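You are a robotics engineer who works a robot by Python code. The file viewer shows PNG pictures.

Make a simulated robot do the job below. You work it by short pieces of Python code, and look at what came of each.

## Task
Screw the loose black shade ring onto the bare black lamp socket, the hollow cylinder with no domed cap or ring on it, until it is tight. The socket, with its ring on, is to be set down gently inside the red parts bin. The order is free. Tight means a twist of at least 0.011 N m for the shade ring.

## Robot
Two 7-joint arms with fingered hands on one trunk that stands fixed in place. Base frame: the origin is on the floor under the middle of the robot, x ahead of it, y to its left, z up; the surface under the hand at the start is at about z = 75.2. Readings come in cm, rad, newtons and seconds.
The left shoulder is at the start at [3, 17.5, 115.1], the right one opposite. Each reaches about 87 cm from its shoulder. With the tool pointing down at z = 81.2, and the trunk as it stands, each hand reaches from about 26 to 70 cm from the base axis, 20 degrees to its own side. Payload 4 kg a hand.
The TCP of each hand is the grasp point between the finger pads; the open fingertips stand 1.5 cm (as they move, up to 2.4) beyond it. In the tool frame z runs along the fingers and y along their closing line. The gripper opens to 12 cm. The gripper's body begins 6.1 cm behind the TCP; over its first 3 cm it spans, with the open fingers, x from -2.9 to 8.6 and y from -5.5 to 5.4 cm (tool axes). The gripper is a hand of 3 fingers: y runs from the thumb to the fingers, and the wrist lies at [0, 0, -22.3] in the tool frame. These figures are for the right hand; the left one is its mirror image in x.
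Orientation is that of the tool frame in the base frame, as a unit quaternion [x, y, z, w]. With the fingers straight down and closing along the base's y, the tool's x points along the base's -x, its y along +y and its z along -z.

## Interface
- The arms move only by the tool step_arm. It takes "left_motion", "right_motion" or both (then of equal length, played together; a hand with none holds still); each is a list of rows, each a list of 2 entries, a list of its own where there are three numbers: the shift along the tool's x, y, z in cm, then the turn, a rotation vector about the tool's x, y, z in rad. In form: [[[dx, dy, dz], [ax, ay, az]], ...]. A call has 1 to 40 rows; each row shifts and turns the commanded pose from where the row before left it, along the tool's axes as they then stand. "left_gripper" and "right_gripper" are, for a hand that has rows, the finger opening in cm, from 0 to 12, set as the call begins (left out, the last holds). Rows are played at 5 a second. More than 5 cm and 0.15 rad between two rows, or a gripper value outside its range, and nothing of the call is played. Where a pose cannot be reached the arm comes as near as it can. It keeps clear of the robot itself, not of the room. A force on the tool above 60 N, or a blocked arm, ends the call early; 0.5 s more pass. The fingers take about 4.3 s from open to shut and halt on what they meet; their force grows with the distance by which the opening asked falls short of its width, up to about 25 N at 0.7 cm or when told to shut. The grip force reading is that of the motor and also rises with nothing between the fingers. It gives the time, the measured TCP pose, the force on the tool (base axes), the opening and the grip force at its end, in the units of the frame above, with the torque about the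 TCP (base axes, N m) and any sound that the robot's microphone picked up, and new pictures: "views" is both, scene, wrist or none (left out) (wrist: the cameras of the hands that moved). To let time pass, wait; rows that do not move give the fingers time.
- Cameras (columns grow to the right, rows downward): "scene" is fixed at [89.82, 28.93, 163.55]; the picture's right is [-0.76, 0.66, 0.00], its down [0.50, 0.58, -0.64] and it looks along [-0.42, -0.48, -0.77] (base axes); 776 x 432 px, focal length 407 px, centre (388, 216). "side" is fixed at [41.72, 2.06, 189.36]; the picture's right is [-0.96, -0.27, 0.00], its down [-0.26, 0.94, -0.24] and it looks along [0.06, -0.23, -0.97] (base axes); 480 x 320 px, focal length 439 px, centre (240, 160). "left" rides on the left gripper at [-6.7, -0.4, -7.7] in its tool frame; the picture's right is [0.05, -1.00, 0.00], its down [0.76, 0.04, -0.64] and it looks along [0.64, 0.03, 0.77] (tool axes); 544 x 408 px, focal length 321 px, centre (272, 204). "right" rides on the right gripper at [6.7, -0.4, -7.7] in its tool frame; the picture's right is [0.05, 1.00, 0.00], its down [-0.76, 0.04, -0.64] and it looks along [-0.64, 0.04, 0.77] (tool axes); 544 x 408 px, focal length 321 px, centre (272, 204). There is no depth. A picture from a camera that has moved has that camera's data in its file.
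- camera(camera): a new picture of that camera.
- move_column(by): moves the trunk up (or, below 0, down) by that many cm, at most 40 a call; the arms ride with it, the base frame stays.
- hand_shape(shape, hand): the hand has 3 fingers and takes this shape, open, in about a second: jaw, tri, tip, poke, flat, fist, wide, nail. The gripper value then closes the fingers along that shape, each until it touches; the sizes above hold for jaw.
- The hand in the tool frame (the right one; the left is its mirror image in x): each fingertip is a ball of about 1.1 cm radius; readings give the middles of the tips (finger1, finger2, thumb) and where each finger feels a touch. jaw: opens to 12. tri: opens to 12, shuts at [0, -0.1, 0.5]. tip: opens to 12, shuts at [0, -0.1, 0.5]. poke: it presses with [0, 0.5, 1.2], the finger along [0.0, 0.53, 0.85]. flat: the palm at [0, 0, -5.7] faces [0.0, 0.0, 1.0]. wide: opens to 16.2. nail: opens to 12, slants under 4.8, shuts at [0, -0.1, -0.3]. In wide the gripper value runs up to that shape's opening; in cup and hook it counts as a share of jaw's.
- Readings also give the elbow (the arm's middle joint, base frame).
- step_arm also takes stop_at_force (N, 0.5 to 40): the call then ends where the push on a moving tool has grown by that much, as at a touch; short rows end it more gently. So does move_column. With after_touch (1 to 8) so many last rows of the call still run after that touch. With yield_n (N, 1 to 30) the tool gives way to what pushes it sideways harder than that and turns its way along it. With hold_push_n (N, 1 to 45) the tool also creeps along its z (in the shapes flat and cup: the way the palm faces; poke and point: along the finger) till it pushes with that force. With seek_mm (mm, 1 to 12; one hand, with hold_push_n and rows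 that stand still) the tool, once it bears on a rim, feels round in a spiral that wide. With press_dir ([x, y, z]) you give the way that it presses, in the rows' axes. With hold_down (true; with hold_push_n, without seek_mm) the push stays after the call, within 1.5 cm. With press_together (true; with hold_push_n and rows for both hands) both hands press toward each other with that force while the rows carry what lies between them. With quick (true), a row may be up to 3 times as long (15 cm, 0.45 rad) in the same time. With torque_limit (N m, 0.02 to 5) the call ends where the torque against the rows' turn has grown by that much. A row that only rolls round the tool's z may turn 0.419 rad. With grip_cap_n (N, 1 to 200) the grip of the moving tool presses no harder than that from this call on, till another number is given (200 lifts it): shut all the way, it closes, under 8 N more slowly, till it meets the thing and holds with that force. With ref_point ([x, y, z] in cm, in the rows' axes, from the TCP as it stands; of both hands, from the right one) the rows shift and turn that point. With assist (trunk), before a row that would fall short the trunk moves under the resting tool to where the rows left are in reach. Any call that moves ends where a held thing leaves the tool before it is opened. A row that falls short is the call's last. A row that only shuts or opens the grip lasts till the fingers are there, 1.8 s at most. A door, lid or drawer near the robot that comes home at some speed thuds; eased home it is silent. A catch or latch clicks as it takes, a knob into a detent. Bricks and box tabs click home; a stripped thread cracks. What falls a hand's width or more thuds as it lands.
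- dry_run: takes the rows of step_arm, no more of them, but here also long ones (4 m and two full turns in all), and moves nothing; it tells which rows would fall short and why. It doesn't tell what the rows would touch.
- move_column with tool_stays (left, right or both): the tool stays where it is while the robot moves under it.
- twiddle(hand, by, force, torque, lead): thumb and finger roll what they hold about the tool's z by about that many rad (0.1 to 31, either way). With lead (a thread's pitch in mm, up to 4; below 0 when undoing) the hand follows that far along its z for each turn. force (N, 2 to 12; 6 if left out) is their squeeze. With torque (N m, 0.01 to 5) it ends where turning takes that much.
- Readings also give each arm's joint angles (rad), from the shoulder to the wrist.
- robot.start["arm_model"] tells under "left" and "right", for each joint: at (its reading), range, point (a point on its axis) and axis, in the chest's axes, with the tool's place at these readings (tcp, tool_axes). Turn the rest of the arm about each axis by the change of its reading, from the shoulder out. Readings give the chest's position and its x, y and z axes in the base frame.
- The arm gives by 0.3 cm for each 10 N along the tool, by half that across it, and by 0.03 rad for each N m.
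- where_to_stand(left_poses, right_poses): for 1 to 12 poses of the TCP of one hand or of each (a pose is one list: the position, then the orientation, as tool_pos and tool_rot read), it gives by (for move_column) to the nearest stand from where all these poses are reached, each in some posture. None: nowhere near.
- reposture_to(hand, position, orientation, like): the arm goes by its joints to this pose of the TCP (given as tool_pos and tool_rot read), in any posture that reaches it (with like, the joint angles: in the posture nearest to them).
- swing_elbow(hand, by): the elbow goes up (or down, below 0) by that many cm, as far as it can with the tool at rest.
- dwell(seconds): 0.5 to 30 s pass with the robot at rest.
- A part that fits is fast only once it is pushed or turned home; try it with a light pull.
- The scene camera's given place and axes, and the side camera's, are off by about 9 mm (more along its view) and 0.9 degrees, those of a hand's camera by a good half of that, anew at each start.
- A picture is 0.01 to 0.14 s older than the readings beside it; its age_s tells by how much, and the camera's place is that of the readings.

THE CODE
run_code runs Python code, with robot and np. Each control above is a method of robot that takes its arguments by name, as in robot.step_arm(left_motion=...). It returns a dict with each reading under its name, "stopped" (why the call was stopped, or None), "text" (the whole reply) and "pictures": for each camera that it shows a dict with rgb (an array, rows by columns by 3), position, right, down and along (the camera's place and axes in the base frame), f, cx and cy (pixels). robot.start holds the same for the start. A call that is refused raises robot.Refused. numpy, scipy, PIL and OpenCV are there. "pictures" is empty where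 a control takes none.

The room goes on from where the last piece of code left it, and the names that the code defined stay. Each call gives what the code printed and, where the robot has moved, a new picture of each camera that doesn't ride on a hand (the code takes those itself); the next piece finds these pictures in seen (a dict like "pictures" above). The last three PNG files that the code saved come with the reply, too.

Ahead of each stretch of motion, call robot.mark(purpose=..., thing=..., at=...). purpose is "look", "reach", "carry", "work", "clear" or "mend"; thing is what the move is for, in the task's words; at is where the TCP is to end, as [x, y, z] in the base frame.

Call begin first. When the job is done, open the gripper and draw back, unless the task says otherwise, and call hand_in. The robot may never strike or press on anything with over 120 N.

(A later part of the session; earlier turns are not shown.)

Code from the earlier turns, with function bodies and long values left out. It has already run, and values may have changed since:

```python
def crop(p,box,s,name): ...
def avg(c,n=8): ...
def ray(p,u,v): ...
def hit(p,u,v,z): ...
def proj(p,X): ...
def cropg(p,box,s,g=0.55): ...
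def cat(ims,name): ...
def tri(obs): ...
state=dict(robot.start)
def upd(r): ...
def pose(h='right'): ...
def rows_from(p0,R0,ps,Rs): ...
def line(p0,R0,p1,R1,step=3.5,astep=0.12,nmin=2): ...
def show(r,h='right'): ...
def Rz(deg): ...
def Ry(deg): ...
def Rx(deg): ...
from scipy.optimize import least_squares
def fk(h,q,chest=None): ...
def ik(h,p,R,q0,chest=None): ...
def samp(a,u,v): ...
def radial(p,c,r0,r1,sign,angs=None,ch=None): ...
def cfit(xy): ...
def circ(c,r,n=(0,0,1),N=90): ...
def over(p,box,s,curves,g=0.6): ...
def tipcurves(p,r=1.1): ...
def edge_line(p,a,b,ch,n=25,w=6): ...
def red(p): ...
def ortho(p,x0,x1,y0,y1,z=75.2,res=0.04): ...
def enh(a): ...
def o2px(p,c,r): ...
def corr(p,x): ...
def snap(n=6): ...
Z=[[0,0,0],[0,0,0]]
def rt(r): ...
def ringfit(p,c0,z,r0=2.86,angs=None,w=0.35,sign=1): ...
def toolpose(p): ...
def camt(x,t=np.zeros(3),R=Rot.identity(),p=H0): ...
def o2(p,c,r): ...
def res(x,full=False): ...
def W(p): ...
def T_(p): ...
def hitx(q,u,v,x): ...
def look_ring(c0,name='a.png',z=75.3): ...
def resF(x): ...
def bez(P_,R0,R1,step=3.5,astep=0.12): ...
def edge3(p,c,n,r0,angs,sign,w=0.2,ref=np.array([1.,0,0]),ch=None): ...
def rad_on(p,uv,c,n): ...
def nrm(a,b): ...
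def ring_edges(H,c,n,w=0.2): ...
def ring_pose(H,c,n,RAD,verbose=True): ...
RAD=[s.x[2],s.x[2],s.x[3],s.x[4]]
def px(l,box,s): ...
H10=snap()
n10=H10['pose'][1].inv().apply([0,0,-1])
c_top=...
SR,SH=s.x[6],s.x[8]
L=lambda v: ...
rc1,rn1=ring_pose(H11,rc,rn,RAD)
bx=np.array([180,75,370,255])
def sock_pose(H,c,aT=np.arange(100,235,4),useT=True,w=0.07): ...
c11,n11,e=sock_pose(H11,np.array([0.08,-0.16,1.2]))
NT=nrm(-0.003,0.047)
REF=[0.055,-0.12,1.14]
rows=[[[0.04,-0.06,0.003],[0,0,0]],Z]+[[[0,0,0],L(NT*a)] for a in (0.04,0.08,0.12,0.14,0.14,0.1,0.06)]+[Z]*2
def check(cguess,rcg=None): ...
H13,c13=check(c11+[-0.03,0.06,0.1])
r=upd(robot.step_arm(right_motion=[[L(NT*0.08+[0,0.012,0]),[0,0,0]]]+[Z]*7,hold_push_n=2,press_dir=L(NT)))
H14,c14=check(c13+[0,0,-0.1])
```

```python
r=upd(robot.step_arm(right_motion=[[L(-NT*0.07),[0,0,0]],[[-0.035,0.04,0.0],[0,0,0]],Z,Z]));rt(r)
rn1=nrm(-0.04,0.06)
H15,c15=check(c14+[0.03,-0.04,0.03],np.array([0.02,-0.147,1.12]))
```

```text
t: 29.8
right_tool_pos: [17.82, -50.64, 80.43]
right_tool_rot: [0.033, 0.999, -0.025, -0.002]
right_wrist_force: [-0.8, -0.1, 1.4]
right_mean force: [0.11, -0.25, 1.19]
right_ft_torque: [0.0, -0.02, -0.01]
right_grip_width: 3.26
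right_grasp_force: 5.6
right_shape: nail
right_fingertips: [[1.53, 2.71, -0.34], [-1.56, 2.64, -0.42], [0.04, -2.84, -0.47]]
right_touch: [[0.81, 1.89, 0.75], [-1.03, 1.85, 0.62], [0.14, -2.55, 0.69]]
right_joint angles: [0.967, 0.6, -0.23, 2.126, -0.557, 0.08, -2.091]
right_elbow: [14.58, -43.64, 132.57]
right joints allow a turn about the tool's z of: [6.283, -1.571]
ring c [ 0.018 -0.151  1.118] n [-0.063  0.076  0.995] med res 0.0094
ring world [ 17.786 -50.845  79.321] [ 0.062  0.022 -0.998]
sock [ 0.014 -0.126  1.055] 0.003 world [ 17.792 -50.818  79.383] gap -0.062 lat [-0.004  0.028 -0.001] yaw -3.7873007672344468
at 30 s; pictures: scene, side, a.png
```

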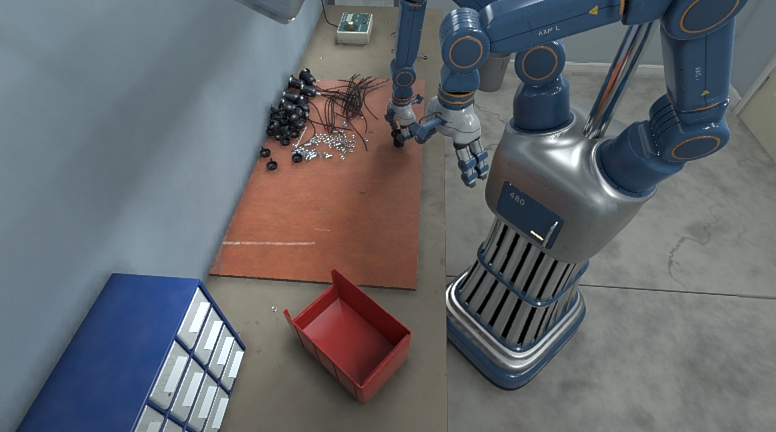

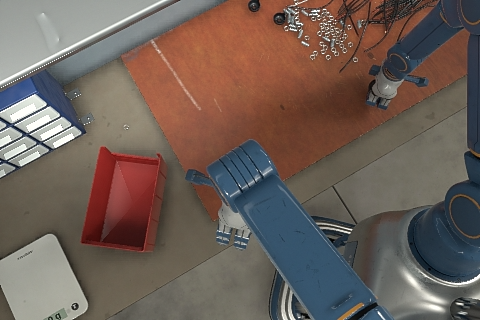

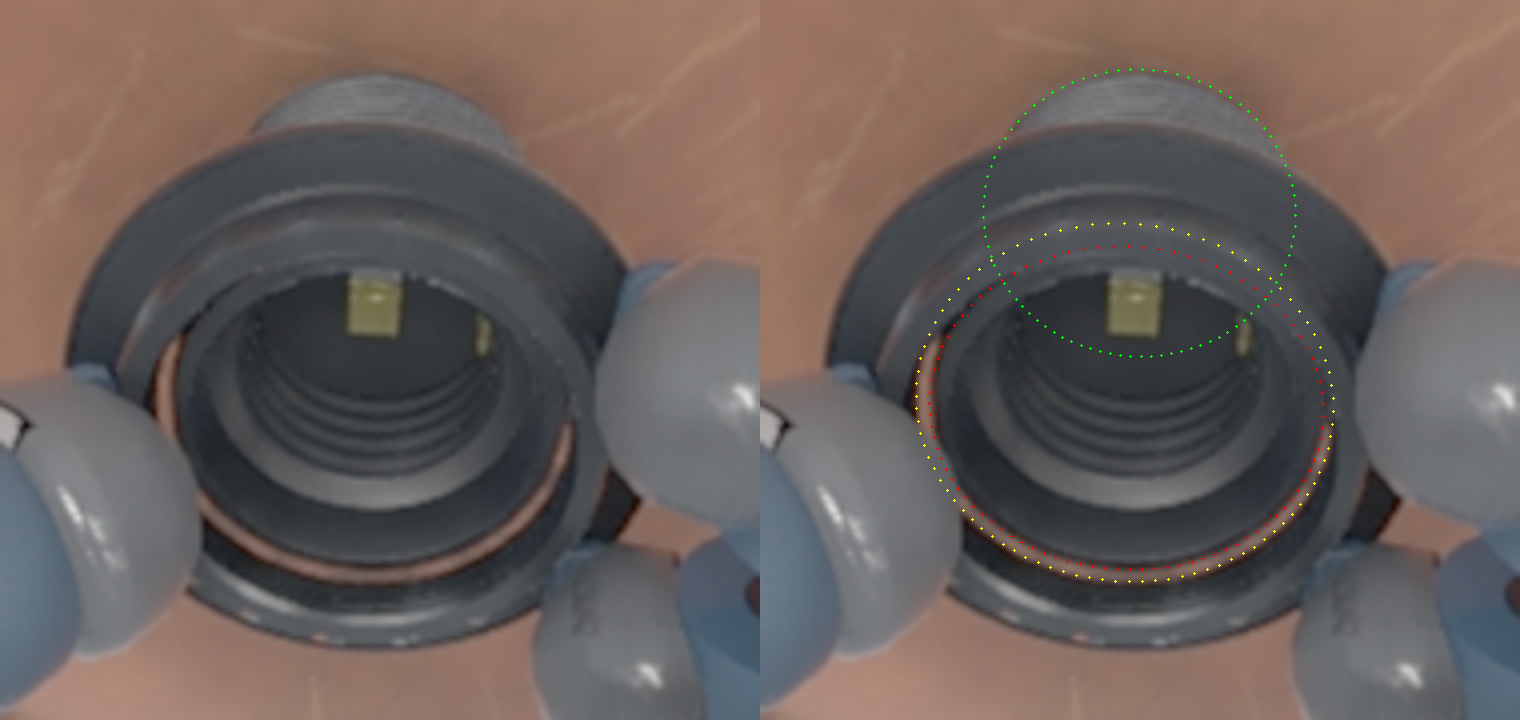

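```python
r=upd(robot.step_arm(right_motion=[[L(-NT*0.10+[-0.015,0.015,0]),[0,0,0]],Z,Z]));rt(r)
H16,c16=check(c14+[0.03,-0.04,0.05],np.array([0.02,-0.147,1.12]))
```

```text
t: 30.5
right_tool_pos: [17.76, -50.59, 80.56]
right_tool_rot: [0.033, 0.999, -0.025, -0.002]
right_wrist_force: [0.0, 0.5, -0.2]
right_mean force: [0.1, -0.12, 0.38]
right_ft_torque: [0.03, 0.0, -0.02]
right_grip_width: 3.14
right_grasp_force: 5.1
right_shape: nail
right_fingertips: [[1.6, 2.55, -0.34], [-1.62, 2.62, -0.33], [0.04, -2.84, -0.47]]
right_touch: [[0.89, 1.97, 0.8], [-0.89, 1.74, 0.6], [0.06, -2.5, 0.77]]
right_joint angles: [0.965, 0.597, -0.23, 2.126, -0.557, 0.08, -2.091]
right_elbow: [14.23, -43.39, 132.97]
right joints allow a turn about the tool's z of: [6.283, -1.571]
ring c [ 0.041 -0.138  1.119] n [-0.049  0.07   0.996] med res 0.0108
ring world [ 17.704 -50.781  79.45 ] [ 0.048  0.017 -0.999]
sock [ 0.045 -0.127  1.117] 0.005 world [ 17.7   -50.769  79.451] gap -0.001 lat [ 0.005  0.012 -0.001] yaw -3.7873007672344468
at 31 s; pictures: scene, side, a.png
```

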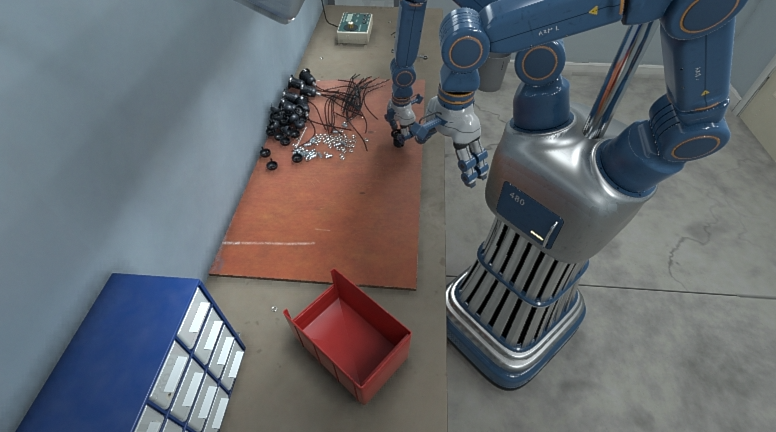

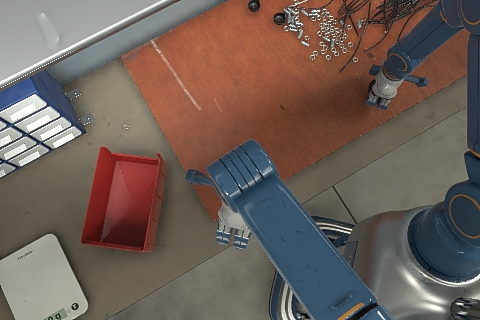

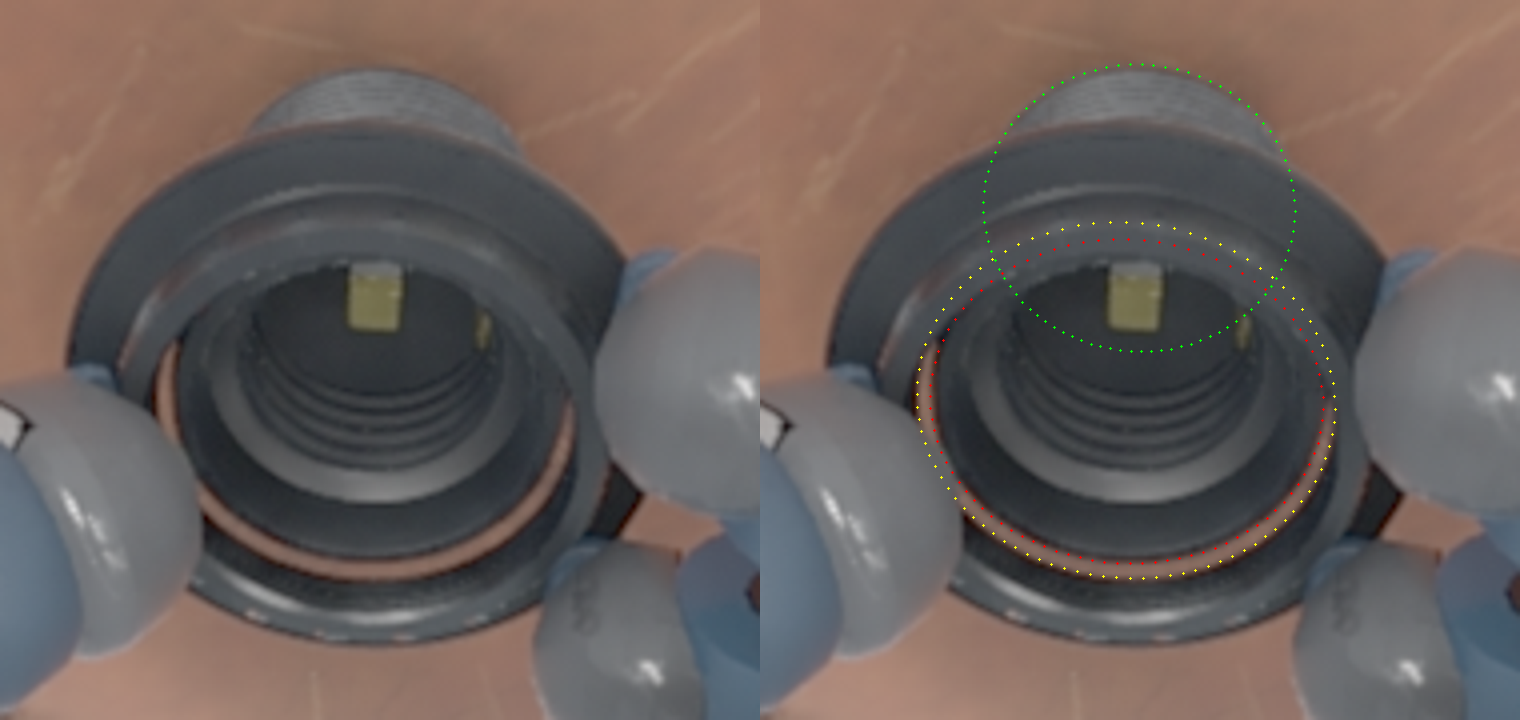

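```python
r=upd(robot.step_arm(right_motion=[[L(NT*0.04+[-0.035,0.03,0]),[0,0,0]],[L(NT*0.1+[-0.02,0.01,0]),[0,0,0]],[L(NT*0.1),[0,0,0]],[L(NT*0.06),[0,0,0]],Z,Z,Z]));rt(r)
H17,c17=check(c16+[0.0,-0.01,-0.2],np.array([0.03,-0.14,1.12]))
```

```text
t: 32.1
right_tool_pos: [18.0, -50.48, 80.33]
right_tool_rot: [0.033, 0.999, -0.025, -0.002]
right_wrist_force: [-0.3, 0.4, 0.3]
right_mean force: [0.04, 0.3, 0.42]
right_ft_torque: [-0.01, -0.01, 0.01]
right_grip_width: 3.12
right_grasp_force: 4.7
right_shape: nail
right_fingertips: [[1.67, 2.76, -0.37], [-1.62, 2.62, -0.33], [0.06, -2.75, -0.5]]
right_touch: [[0.94, 2.02, 0.7], [-0.91, 1.87, 0.71], [0.19, -2.43, 0.77]]
right_joint angles: [0.96, 0.606, -0.236, 2.124, -0.555, 0.077, -2.086]
right_elbow: [15.06, -43.6, 132.4]
right joints allow a turn about the tool's z of: [6.283, -1.571]
ring c [ 0.034 -0.091  1.166] n [-0.039  0.061  0.997] med res 0.0145
ring world [ 17.953 -50.627  79.17 ] [ 0.038  0.008 -0.999]
sock [ 0.195 -0.21   0.703] 0.019 world [ 17.788 -50.711  79.639] gap -0.469 lat [ 0.159 -0.095  0.005] yaw -3.7873007672344468
at 32 s; pictures: scene, side, a.png
```

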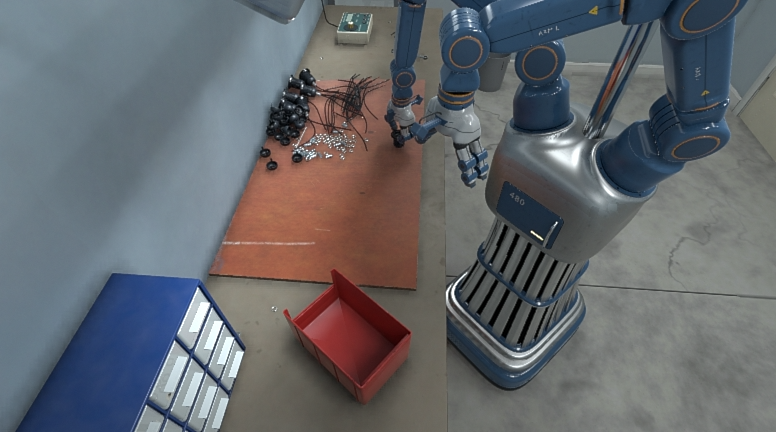

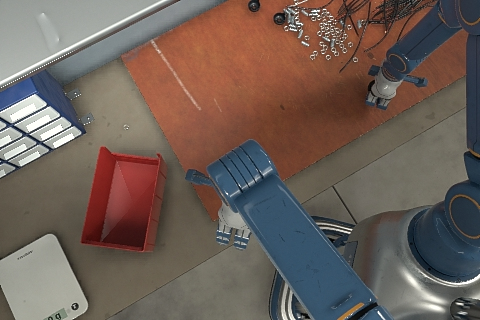

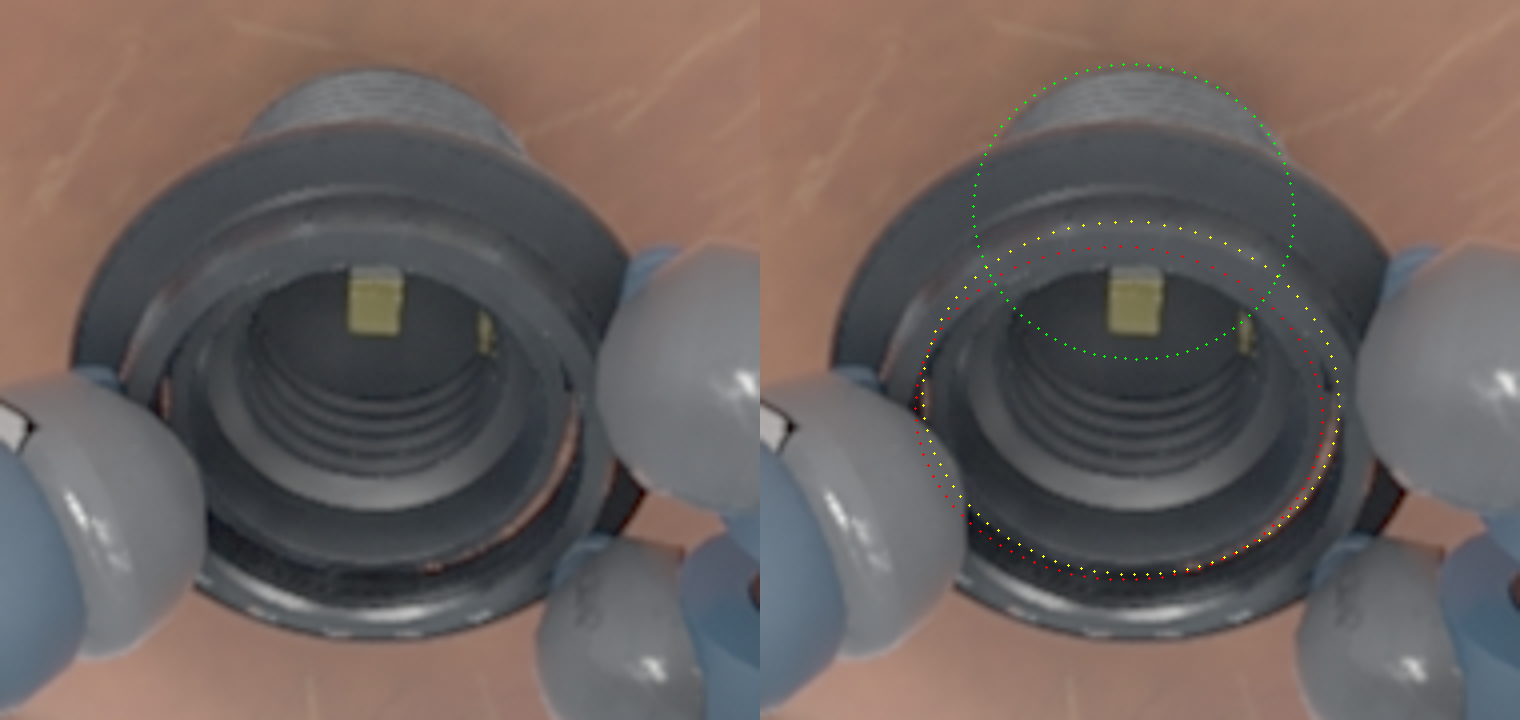

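```python
NT=nrm(-0.018,0.052);REF=[0.04,-0.11,1.15]
r=upd(robot.step_arm(right_motion=[[[0.02,-0.015,0.02],[0.002,0.01,0]]]*2+[Z]*6,hold_push_n=2,press_dir=L(NT),ref_point=REF));rt(r)
H18,c18=check([0.05,-0.12,0.8],np.array([0.03,-0.1,1.15]))
cropg(H18,tuple(bx),6,0.5).save('b.png')
```

```text
t: 34.1
right_tool_pos: [18.03, -50.58, 79.66]
right_tool_rot: [0.037, 0.999, -0.026, -0.014]
right_wrist_force: [0.5, -0.4, 0.5]
right_mean force: [-0.09, -0.05, -0.08]
right_ft_torque: [0.0, -0.01, 0.02]
right_grip_width: 3.06
right_grasp_force: 5.1
right_shape: nail
right_fingertips: [[1.67, 2.76, -0.37], [-1.45, 2.51, -0.34], [0.06, -2.75, -0.5]]
right_touch: [[0.99, 2.0, 0.83], [-0.87, 1.87, 0.74], [0.13, -2.4, 0.88]]
right_joint angles: [0.925, 0.632, -0.267, 2.11, -0.55, 0.079, -2.066]
right_elbow: [15.81, -43.37, 132.5]
right joints allow a turn about the tool's z of: [6.283, -1.571]
ring c [ 0.044 -0.096  1.198] n [-0.029  0.063  0.998] med res 0.0146
ring world [ 17.943 -50.733  78.47 ] [ 0.003  0.01  -1.   ]
sock [-0.001 -0.146  0.777] 0.006 world [ 17.997 -50.765  78.892] gap -0.422 lat [-0.056 -0.027 -0.   ] yaw -4.281759300571464
at 34 s; pictures: scene, side, a.png, b.png
```

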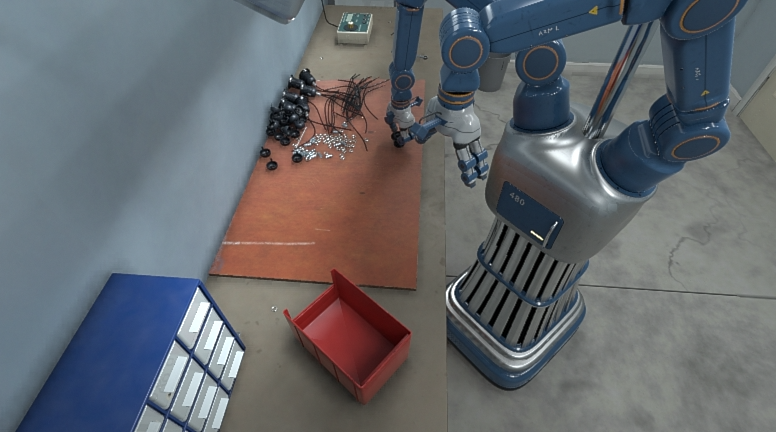

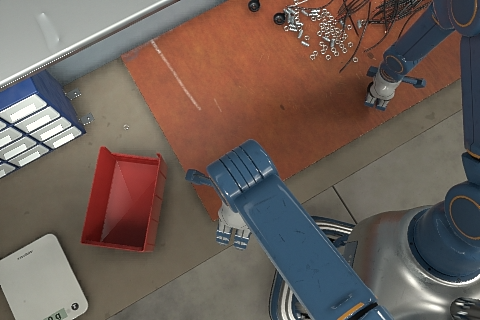

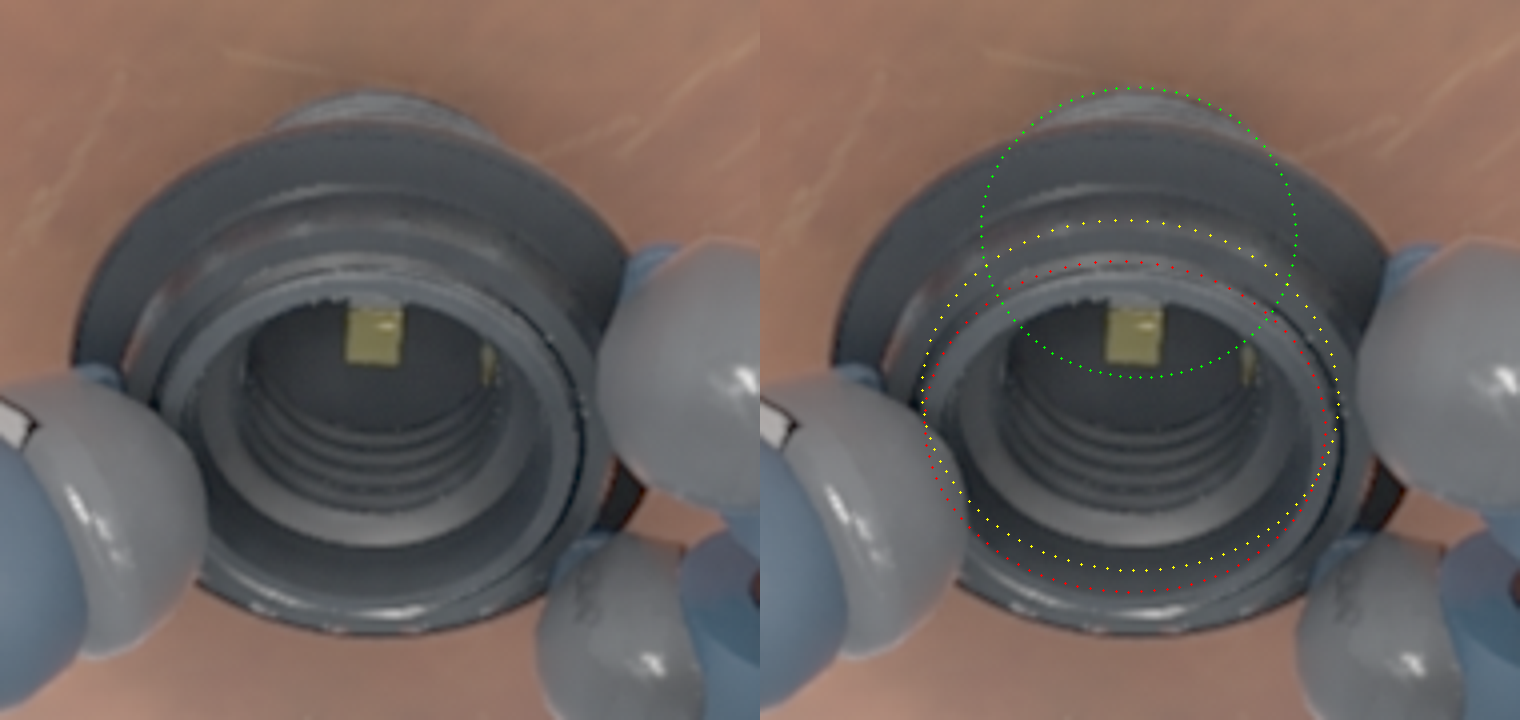

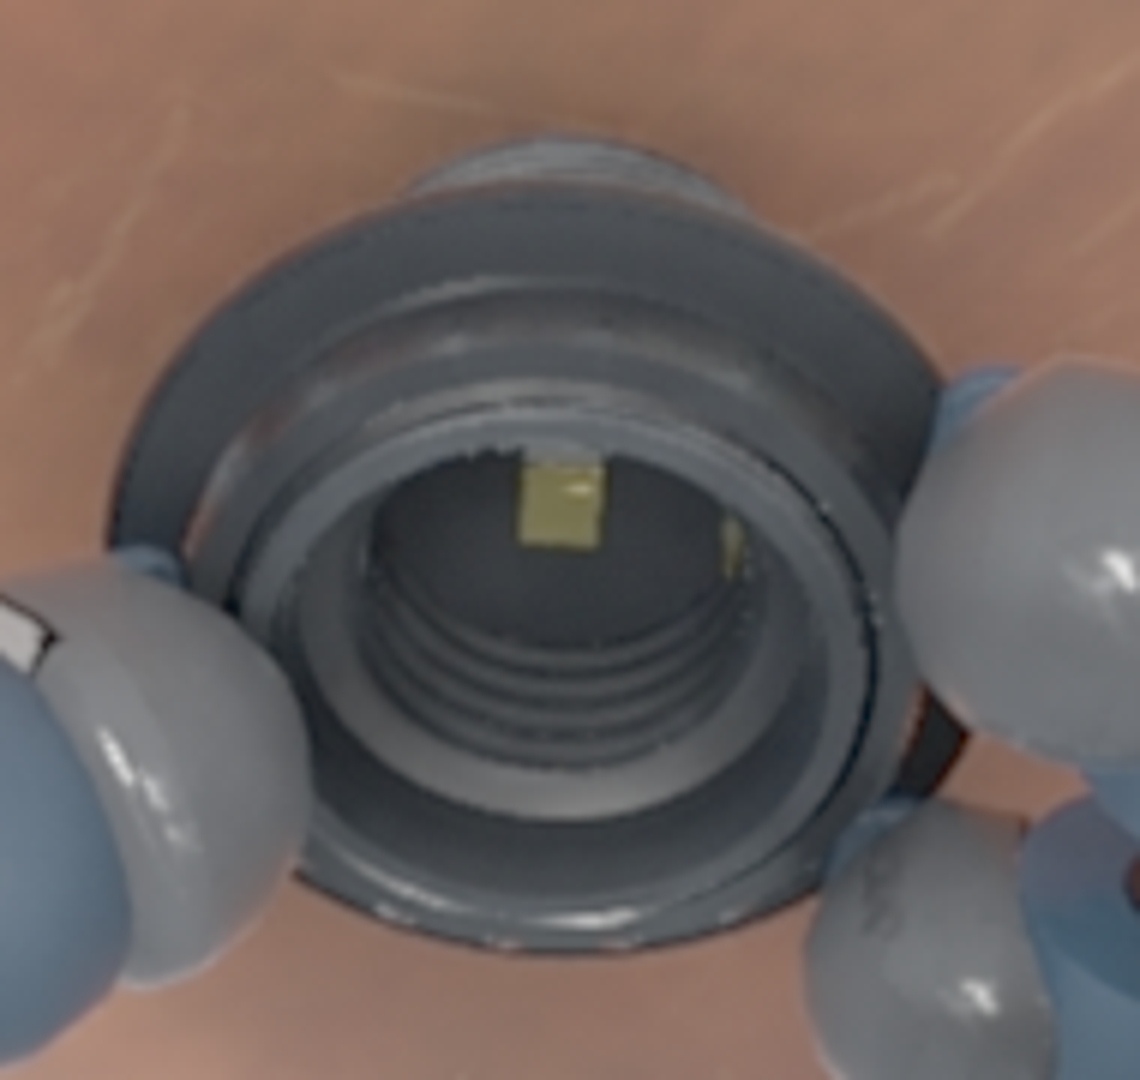

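```python
def top_fit(H,c,show_=True,name='b.png',rcg=None):
    q=T_(H);n=H['pose'][1].inv().apply([0,0,-1]);lum=H['fl'].mean(2);c=np.array(c,float)
    for w in (0.2,0.12,0.08):
        eI=edge3(q,c,n,1.656,np.r_[np.arange(-75,-12,4),np.arange(14,125,4)],1,w,ch=lum)
        eS=edge3(q,c+n*LED[1],n,LED[0],np.arange(150,260,4),-1,w,ch=lum)
        f=lambda x:np.r_[rad_on(q,eI,x,n)-1.656,rad_on(q,eS,x+n*LED[1],n)-LED[0]]
        s=least_squares(f,c,loss='cauchy',f_scale=0.015);c=s.x
    if show_: over(q,tuple(bx),6,[(circ(c,1.656,n),'red'),(circ(c,SR,n),'orange'),(circ(c+n*LED[1],LED[0],n),'cyan'),(circ(c+n*SH,SR,n),'lime')],0.5).save(name)
    return c
# ledge geometry from H10
q=T_(H10);e=edge3(q,c_top+n10*0.7,n10,1.65,np.arange(150,270,4),-1,0.25,ch=H10['fl'].mean(2))
s=least_squares(lambda x:rad_on(q,e,c_top+n10*x[1],n10)-x[0],[1.65,0.7],loss='cauchy',f_scale=0.015);LED=s.x;print(LED)
c18=top_fit(H18,[0.05,-0.14,0.45]);t,R=H18['pose'];print(c18,t+R.apply(c18))
```

```text
[1.603 0.719]
[ 0.137 -0.14   0.343] [ 17.873 -50.727  79.329]
at 34 s; pictures: b.png
```

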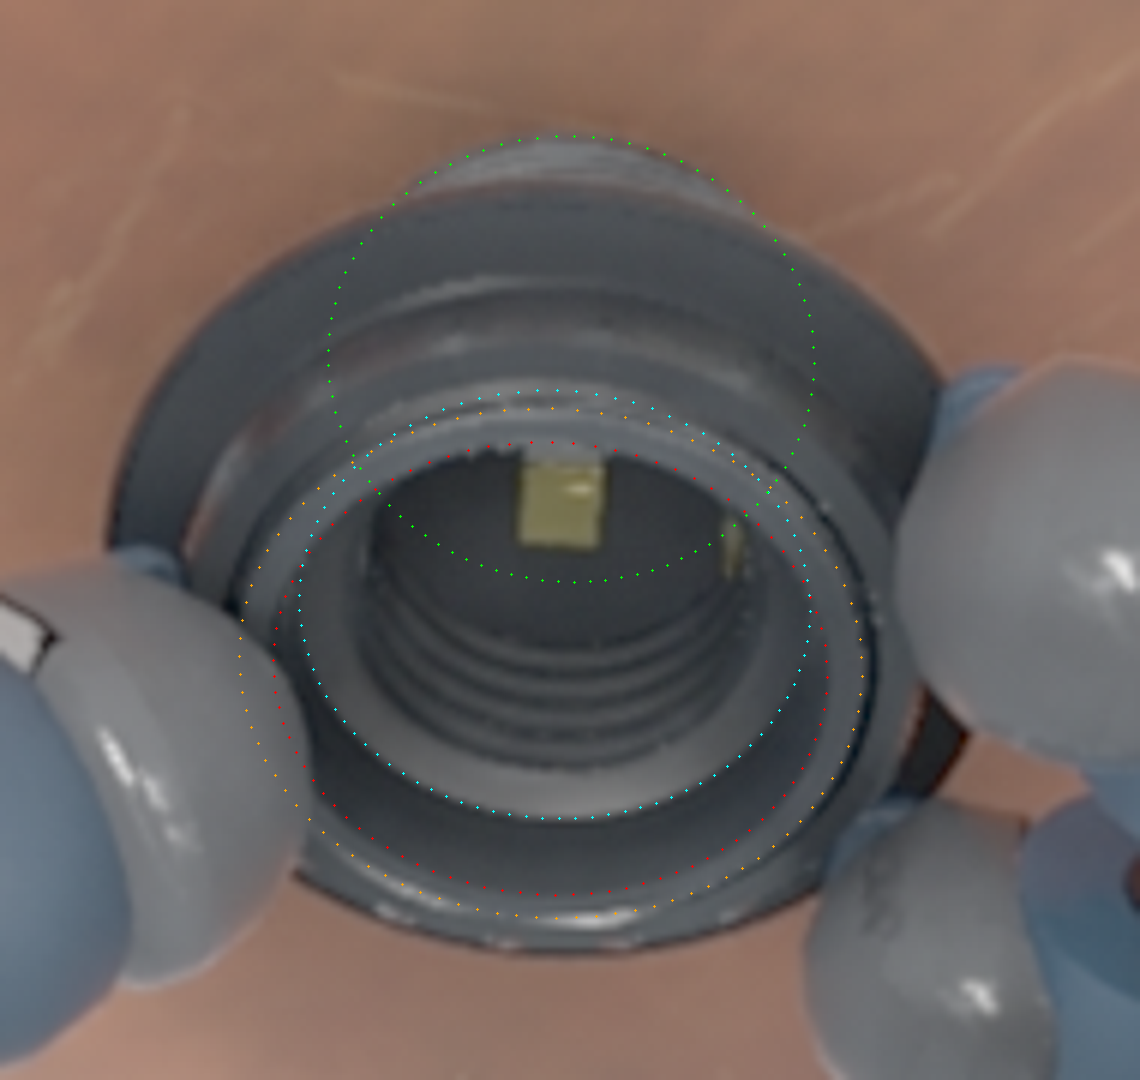

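```python
NT=nrm(-0.024,0.054)
r=upd(robot.step_arm(right_motion=[Z]*6,hold_push_n=1.5,press_dir=L(NT)));rt(r)
H19=snap();c19=top_fit(H19,c18+[0,0,state['right_tool_pos'][2]-79.66]);t,R=H19['pose'];print(c19,t+R.apply(c19))
```

```text
t: 35.8
right_tool_pos: [17.91, -50.58, 79.5]
right_tool_rot: [0.037, 0.999, -0.026, -0.014]
right_wrist_force: [-0.7, -0.6, -0.4]
right_mean force: [0.02, 0.05, -0.04]
right_ft_torque: [-0.01, 0.0, 0.05]
right_grip_width: 3.04
right_grasp_force: 5.0
right_shape: nail
right_fingertips: [[1.47, 2.67, -0.2], [-1.61, 2.63, -0.23], [0.06, -2.75, -0.5]]
right_touch: [[0.87, 1.99, 0.7], [-1.04, 1.77, 0.71], [0.06, -2.45, 0.81]]
right_joint angles: [0.925, 0.637, -0.269, 2.107, -0.552, 0.073, -2.065]
right_elbow: [15.75, -43.68, 132.24]
right joints allow a turn about the tool's z of: [6.283, -1.571]
[ 0.092 -0.117  0.139] [ 17.806 -50.696  79.37 ]
at 36 s; pictures: scene, side, b.png
```

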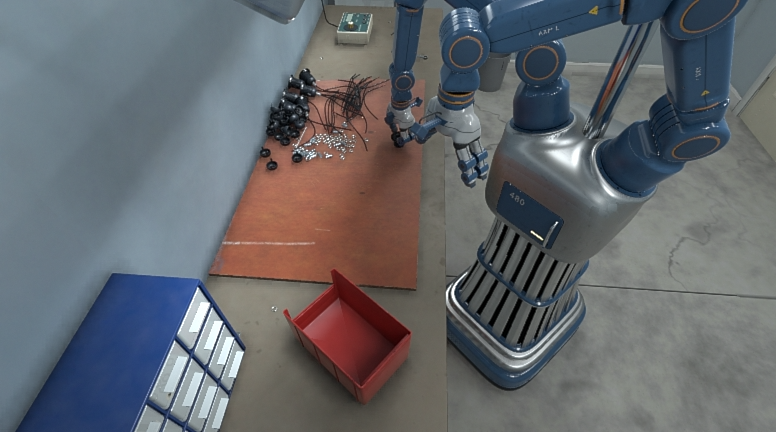

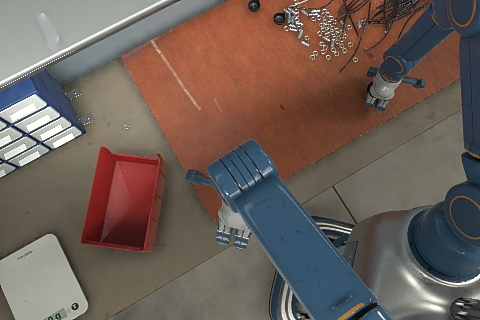

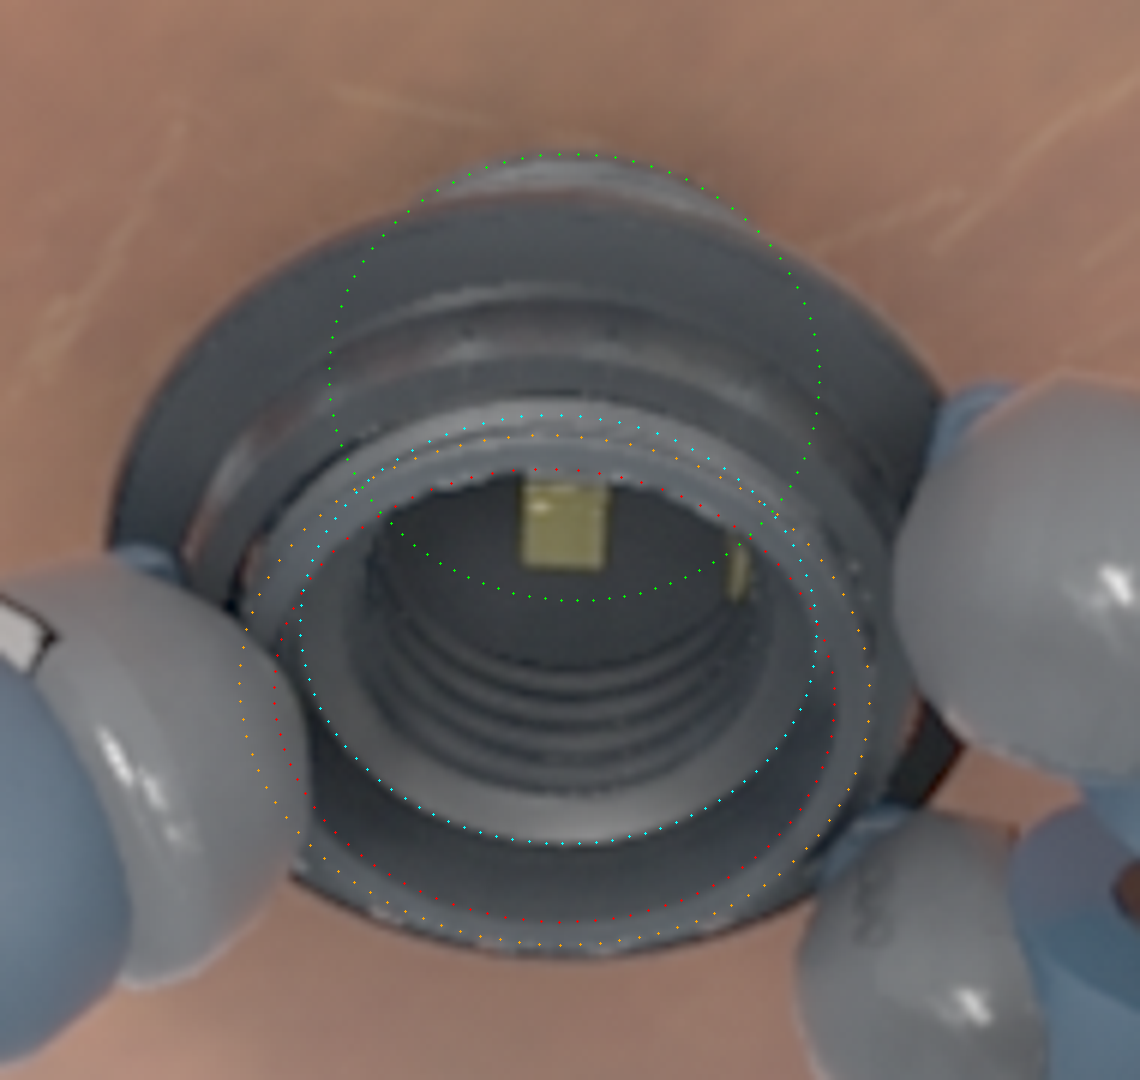

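```python
zprev=state['right_tool_pos'][2]
r=upd(robot.step_arm(right_motion=[Z]*7,hold_push_n=2,press_dir=L(NT)));rt(r)
H20=snap();c20=top_fit(H20,c19+[0,0,state['right_tool_pos'][2]-zprev]);t,R=H20['pose'];print(c20,t+R.apply(c20))
```

```text
t: 37.7
right_tool_pos: [17.98, -50.59, 79.34]
right_tool_rot: [0.036, 0.999, -0.027, -0.012]
right_wrist_force: [-0.9, -0.4, 0.9]
right_mean force: [-0.19, -0.06, 1.35]
right_ft_torque: [-0.03, 0.0, -0.01]
right_grip_width: 3.04
right_grasp_force: 4.9
right_shape: nail
right_fingertips: [[1.47, 2.67, -0.2], [-1.61, 2.63, -0.23], [0.06, -2.75, -0.5]]
right_touch: [[0.94, 1.97, 0.7], [-1.05, 1.83, 0.72], [0.1, -2.32, 0.66]]
right_joint angles: [0.922, 0.641, -0.272, 2.108, -0.552, 0.07, -2.063]
right_elbow: [15.94, -43.59, 131.8]
right joints allow a turn about the tool's z of: [6.283, -1.571]
[ 0.12  -0.105  0.014] [ 17.852 -50.687  79.335]
at 38 s; pictures: scene, side, b.png
```

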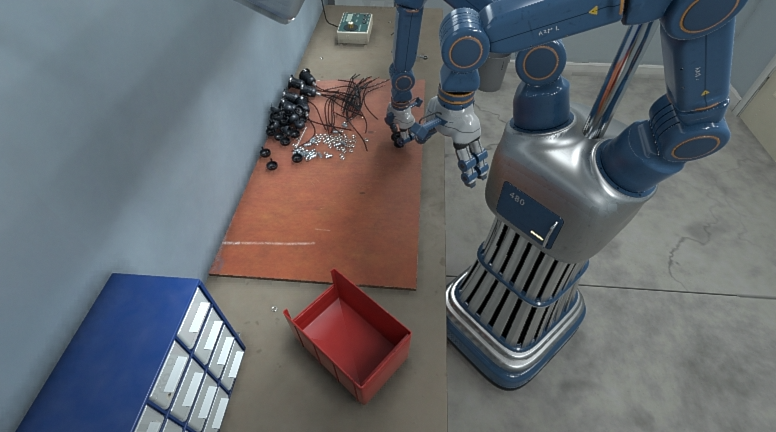

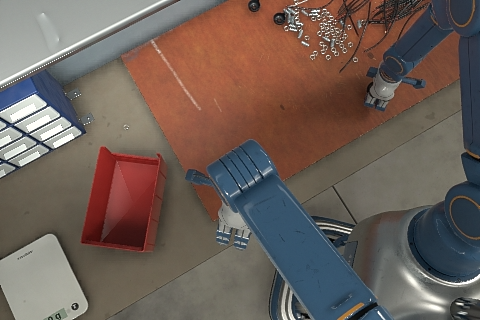

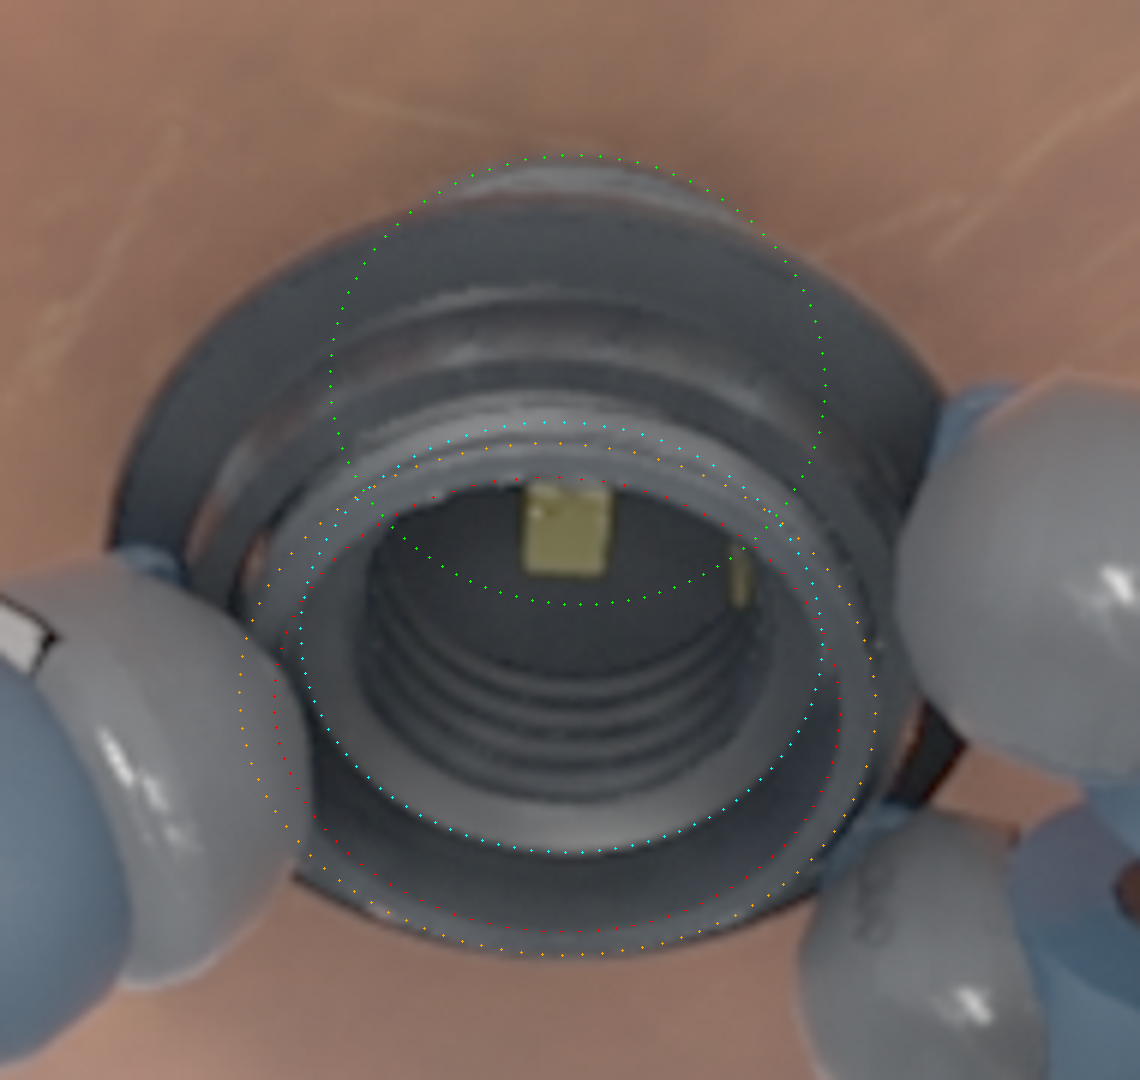

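```python
robot.mark(purpose='reach',thing='shade ring, by its flange',at=[17.9,-50.6,79.4])
r=upd(robot.step_arm(right_motion=[[L(-NT*0.08),[0,0,0]],Z,Z],right_gripper=4.6));rt(r)
H21=snap();c21=top_fit(H21,c20);t,R=H21['pose'];print(c21,t+R.apply(c21))
S3=avg('scene');D3=avg('side')
cat([cropg(S3,(374,112,424,162),12),cropg(D3,(352,67,402,117),12)],'a.png')
```

```text
t: 39.3
right_tool_pos: [18.02, -50.62, 79.35]
right_tool_rot: [0.036, 0.999, -0.025, -0.013]
right_wrist_force: [0.0, -0.3, -0.5]
right_mean force: [-0.05, -0.28, 0.08]
right_ft_torque: [-0.03, -0.03, 0.02]
right_grip_width: 4.69
right_grasp_force: 0.0
right_shape: nail
right_fingertips: [[1.54, 3.43, -0.31], [-1.51, 3.33, -0.27], [0.08, -3.5, -0.52]]
right_joint angles: [0.925, 0.641, -0.269, 2.105, -0.552, 0.073, -2.065]
right_elbow: [15.94, -43.59, 131.8]
right joints allow a turn about the tool's z of: [6.283, -1.571]
[ 0.159 -0.013  0.053] [ 17.859 -50.624  79.302]
at 39 s; pictures: scene, side, b.png, a.png
```

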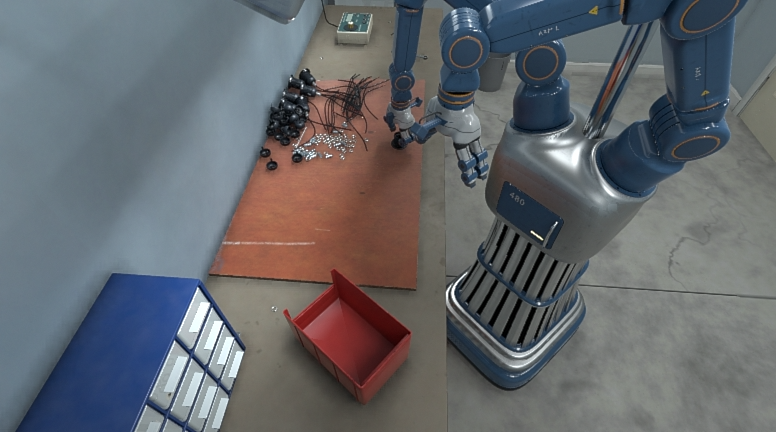

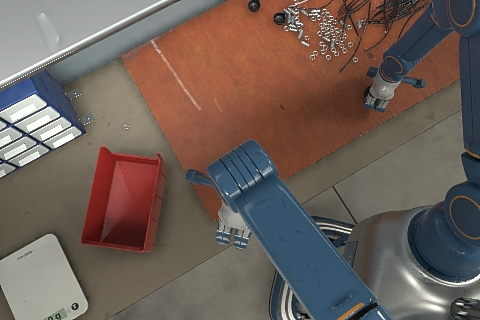

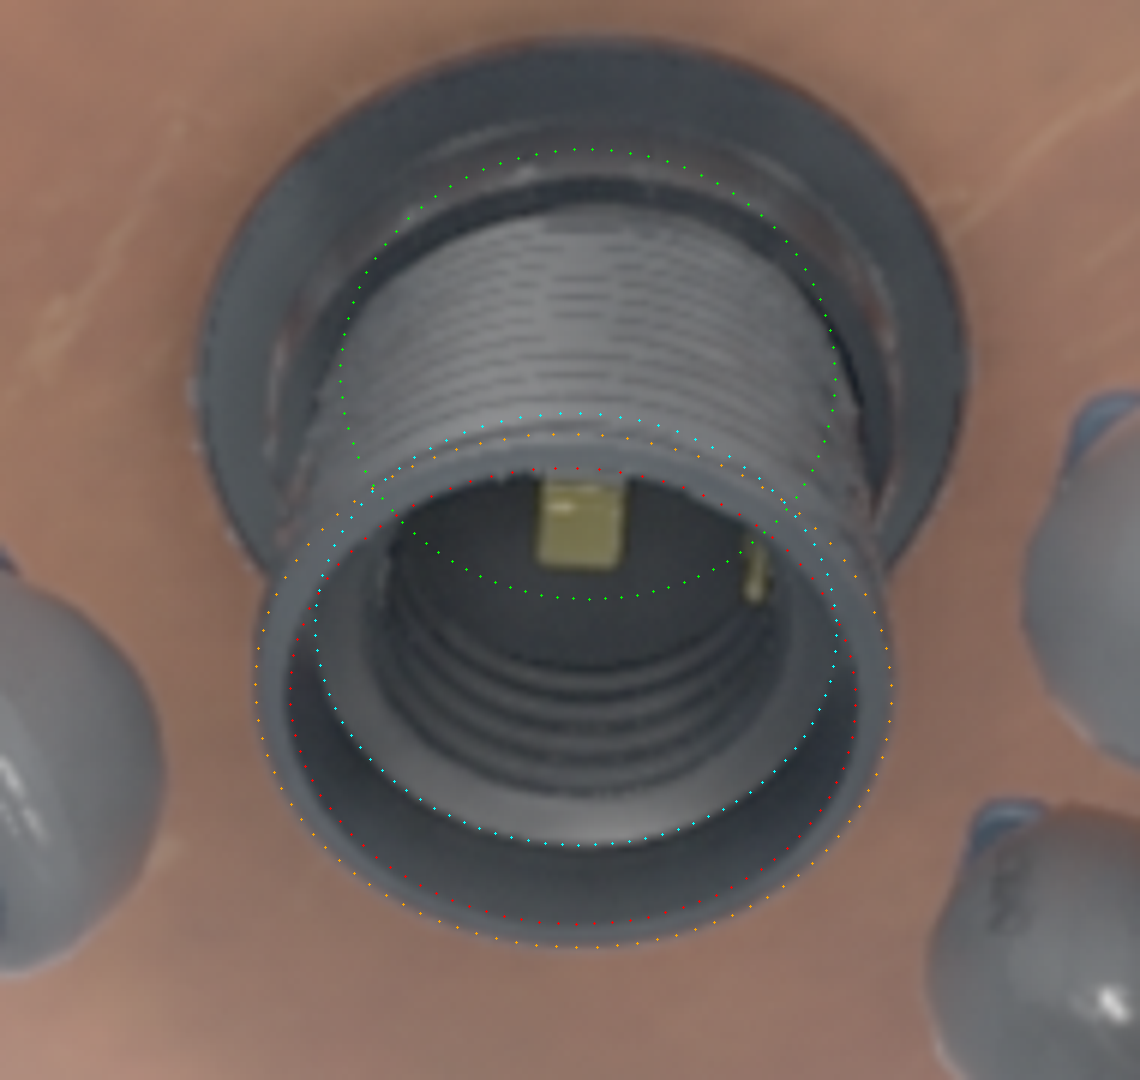

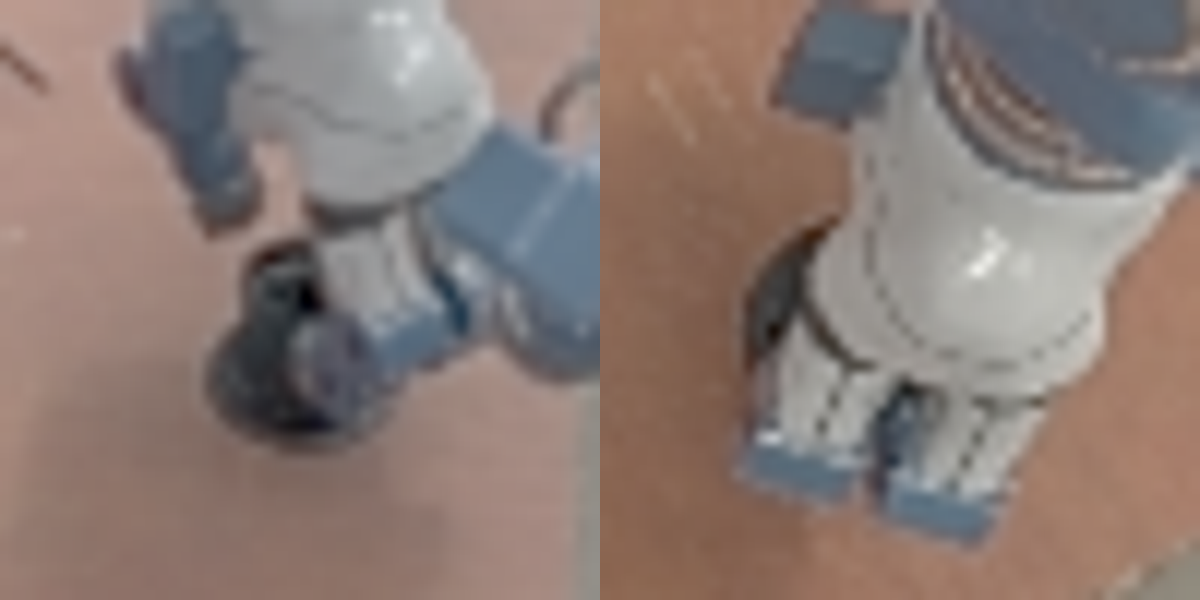

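```python
q=T_(H21);n=H21['pose'][1].inv().apply([0,0,-1]);t,R=H21['pose']
c=c21+n*SH
for w in (0.3,0.12):
    e=edge3(q,c-n*0.05,n,2.855,np.arange(-120,121,4),1,w,ch=H21['fl'].mean(2))
    s=least_squares(lambda x:rad_on(q,e,x-n*0.05,n)-2.855,c,loss='cauchy',f_scale=0.015);c=s.x
print(c,t+R.apply(c),'depth',(c-c21)@n,'lat',(c-c21)-n*((c-c21)@n))
s=least_squares(lambda x:rad_on(q,e,c21+n*(x[0]-0.05),n)-2.855,[4],loss='cauchy',f_scale=0.015);print('coaxial depth',s.x,np.median(np.abs(s.fun)))
over(q,tuple(bx),6,[(circ(c-n*0.05,2.855,n),'red'),(circ(c-n*0.6,2.25,n),'cyan'),(circ(c-n*0.6,1.98,n),'lime')],0.5).save('b.png')
S3=avg('scene',30)
cropg(S3,(278,62,328,112),22,0.6).save('a.png')
cropg(H21,(0,0,544,408),2,0.7).save('c.png')
```

```text
[0.024 0.174 3.687] [ 17.907 -50.625  75.661] depth 3.6410542948455458 lat [-0.047  0.002 -0.001]
coaxial depth [3.513] 0.023163200775151882
at 39 s; pictures: b.png, a.png, c.png
```

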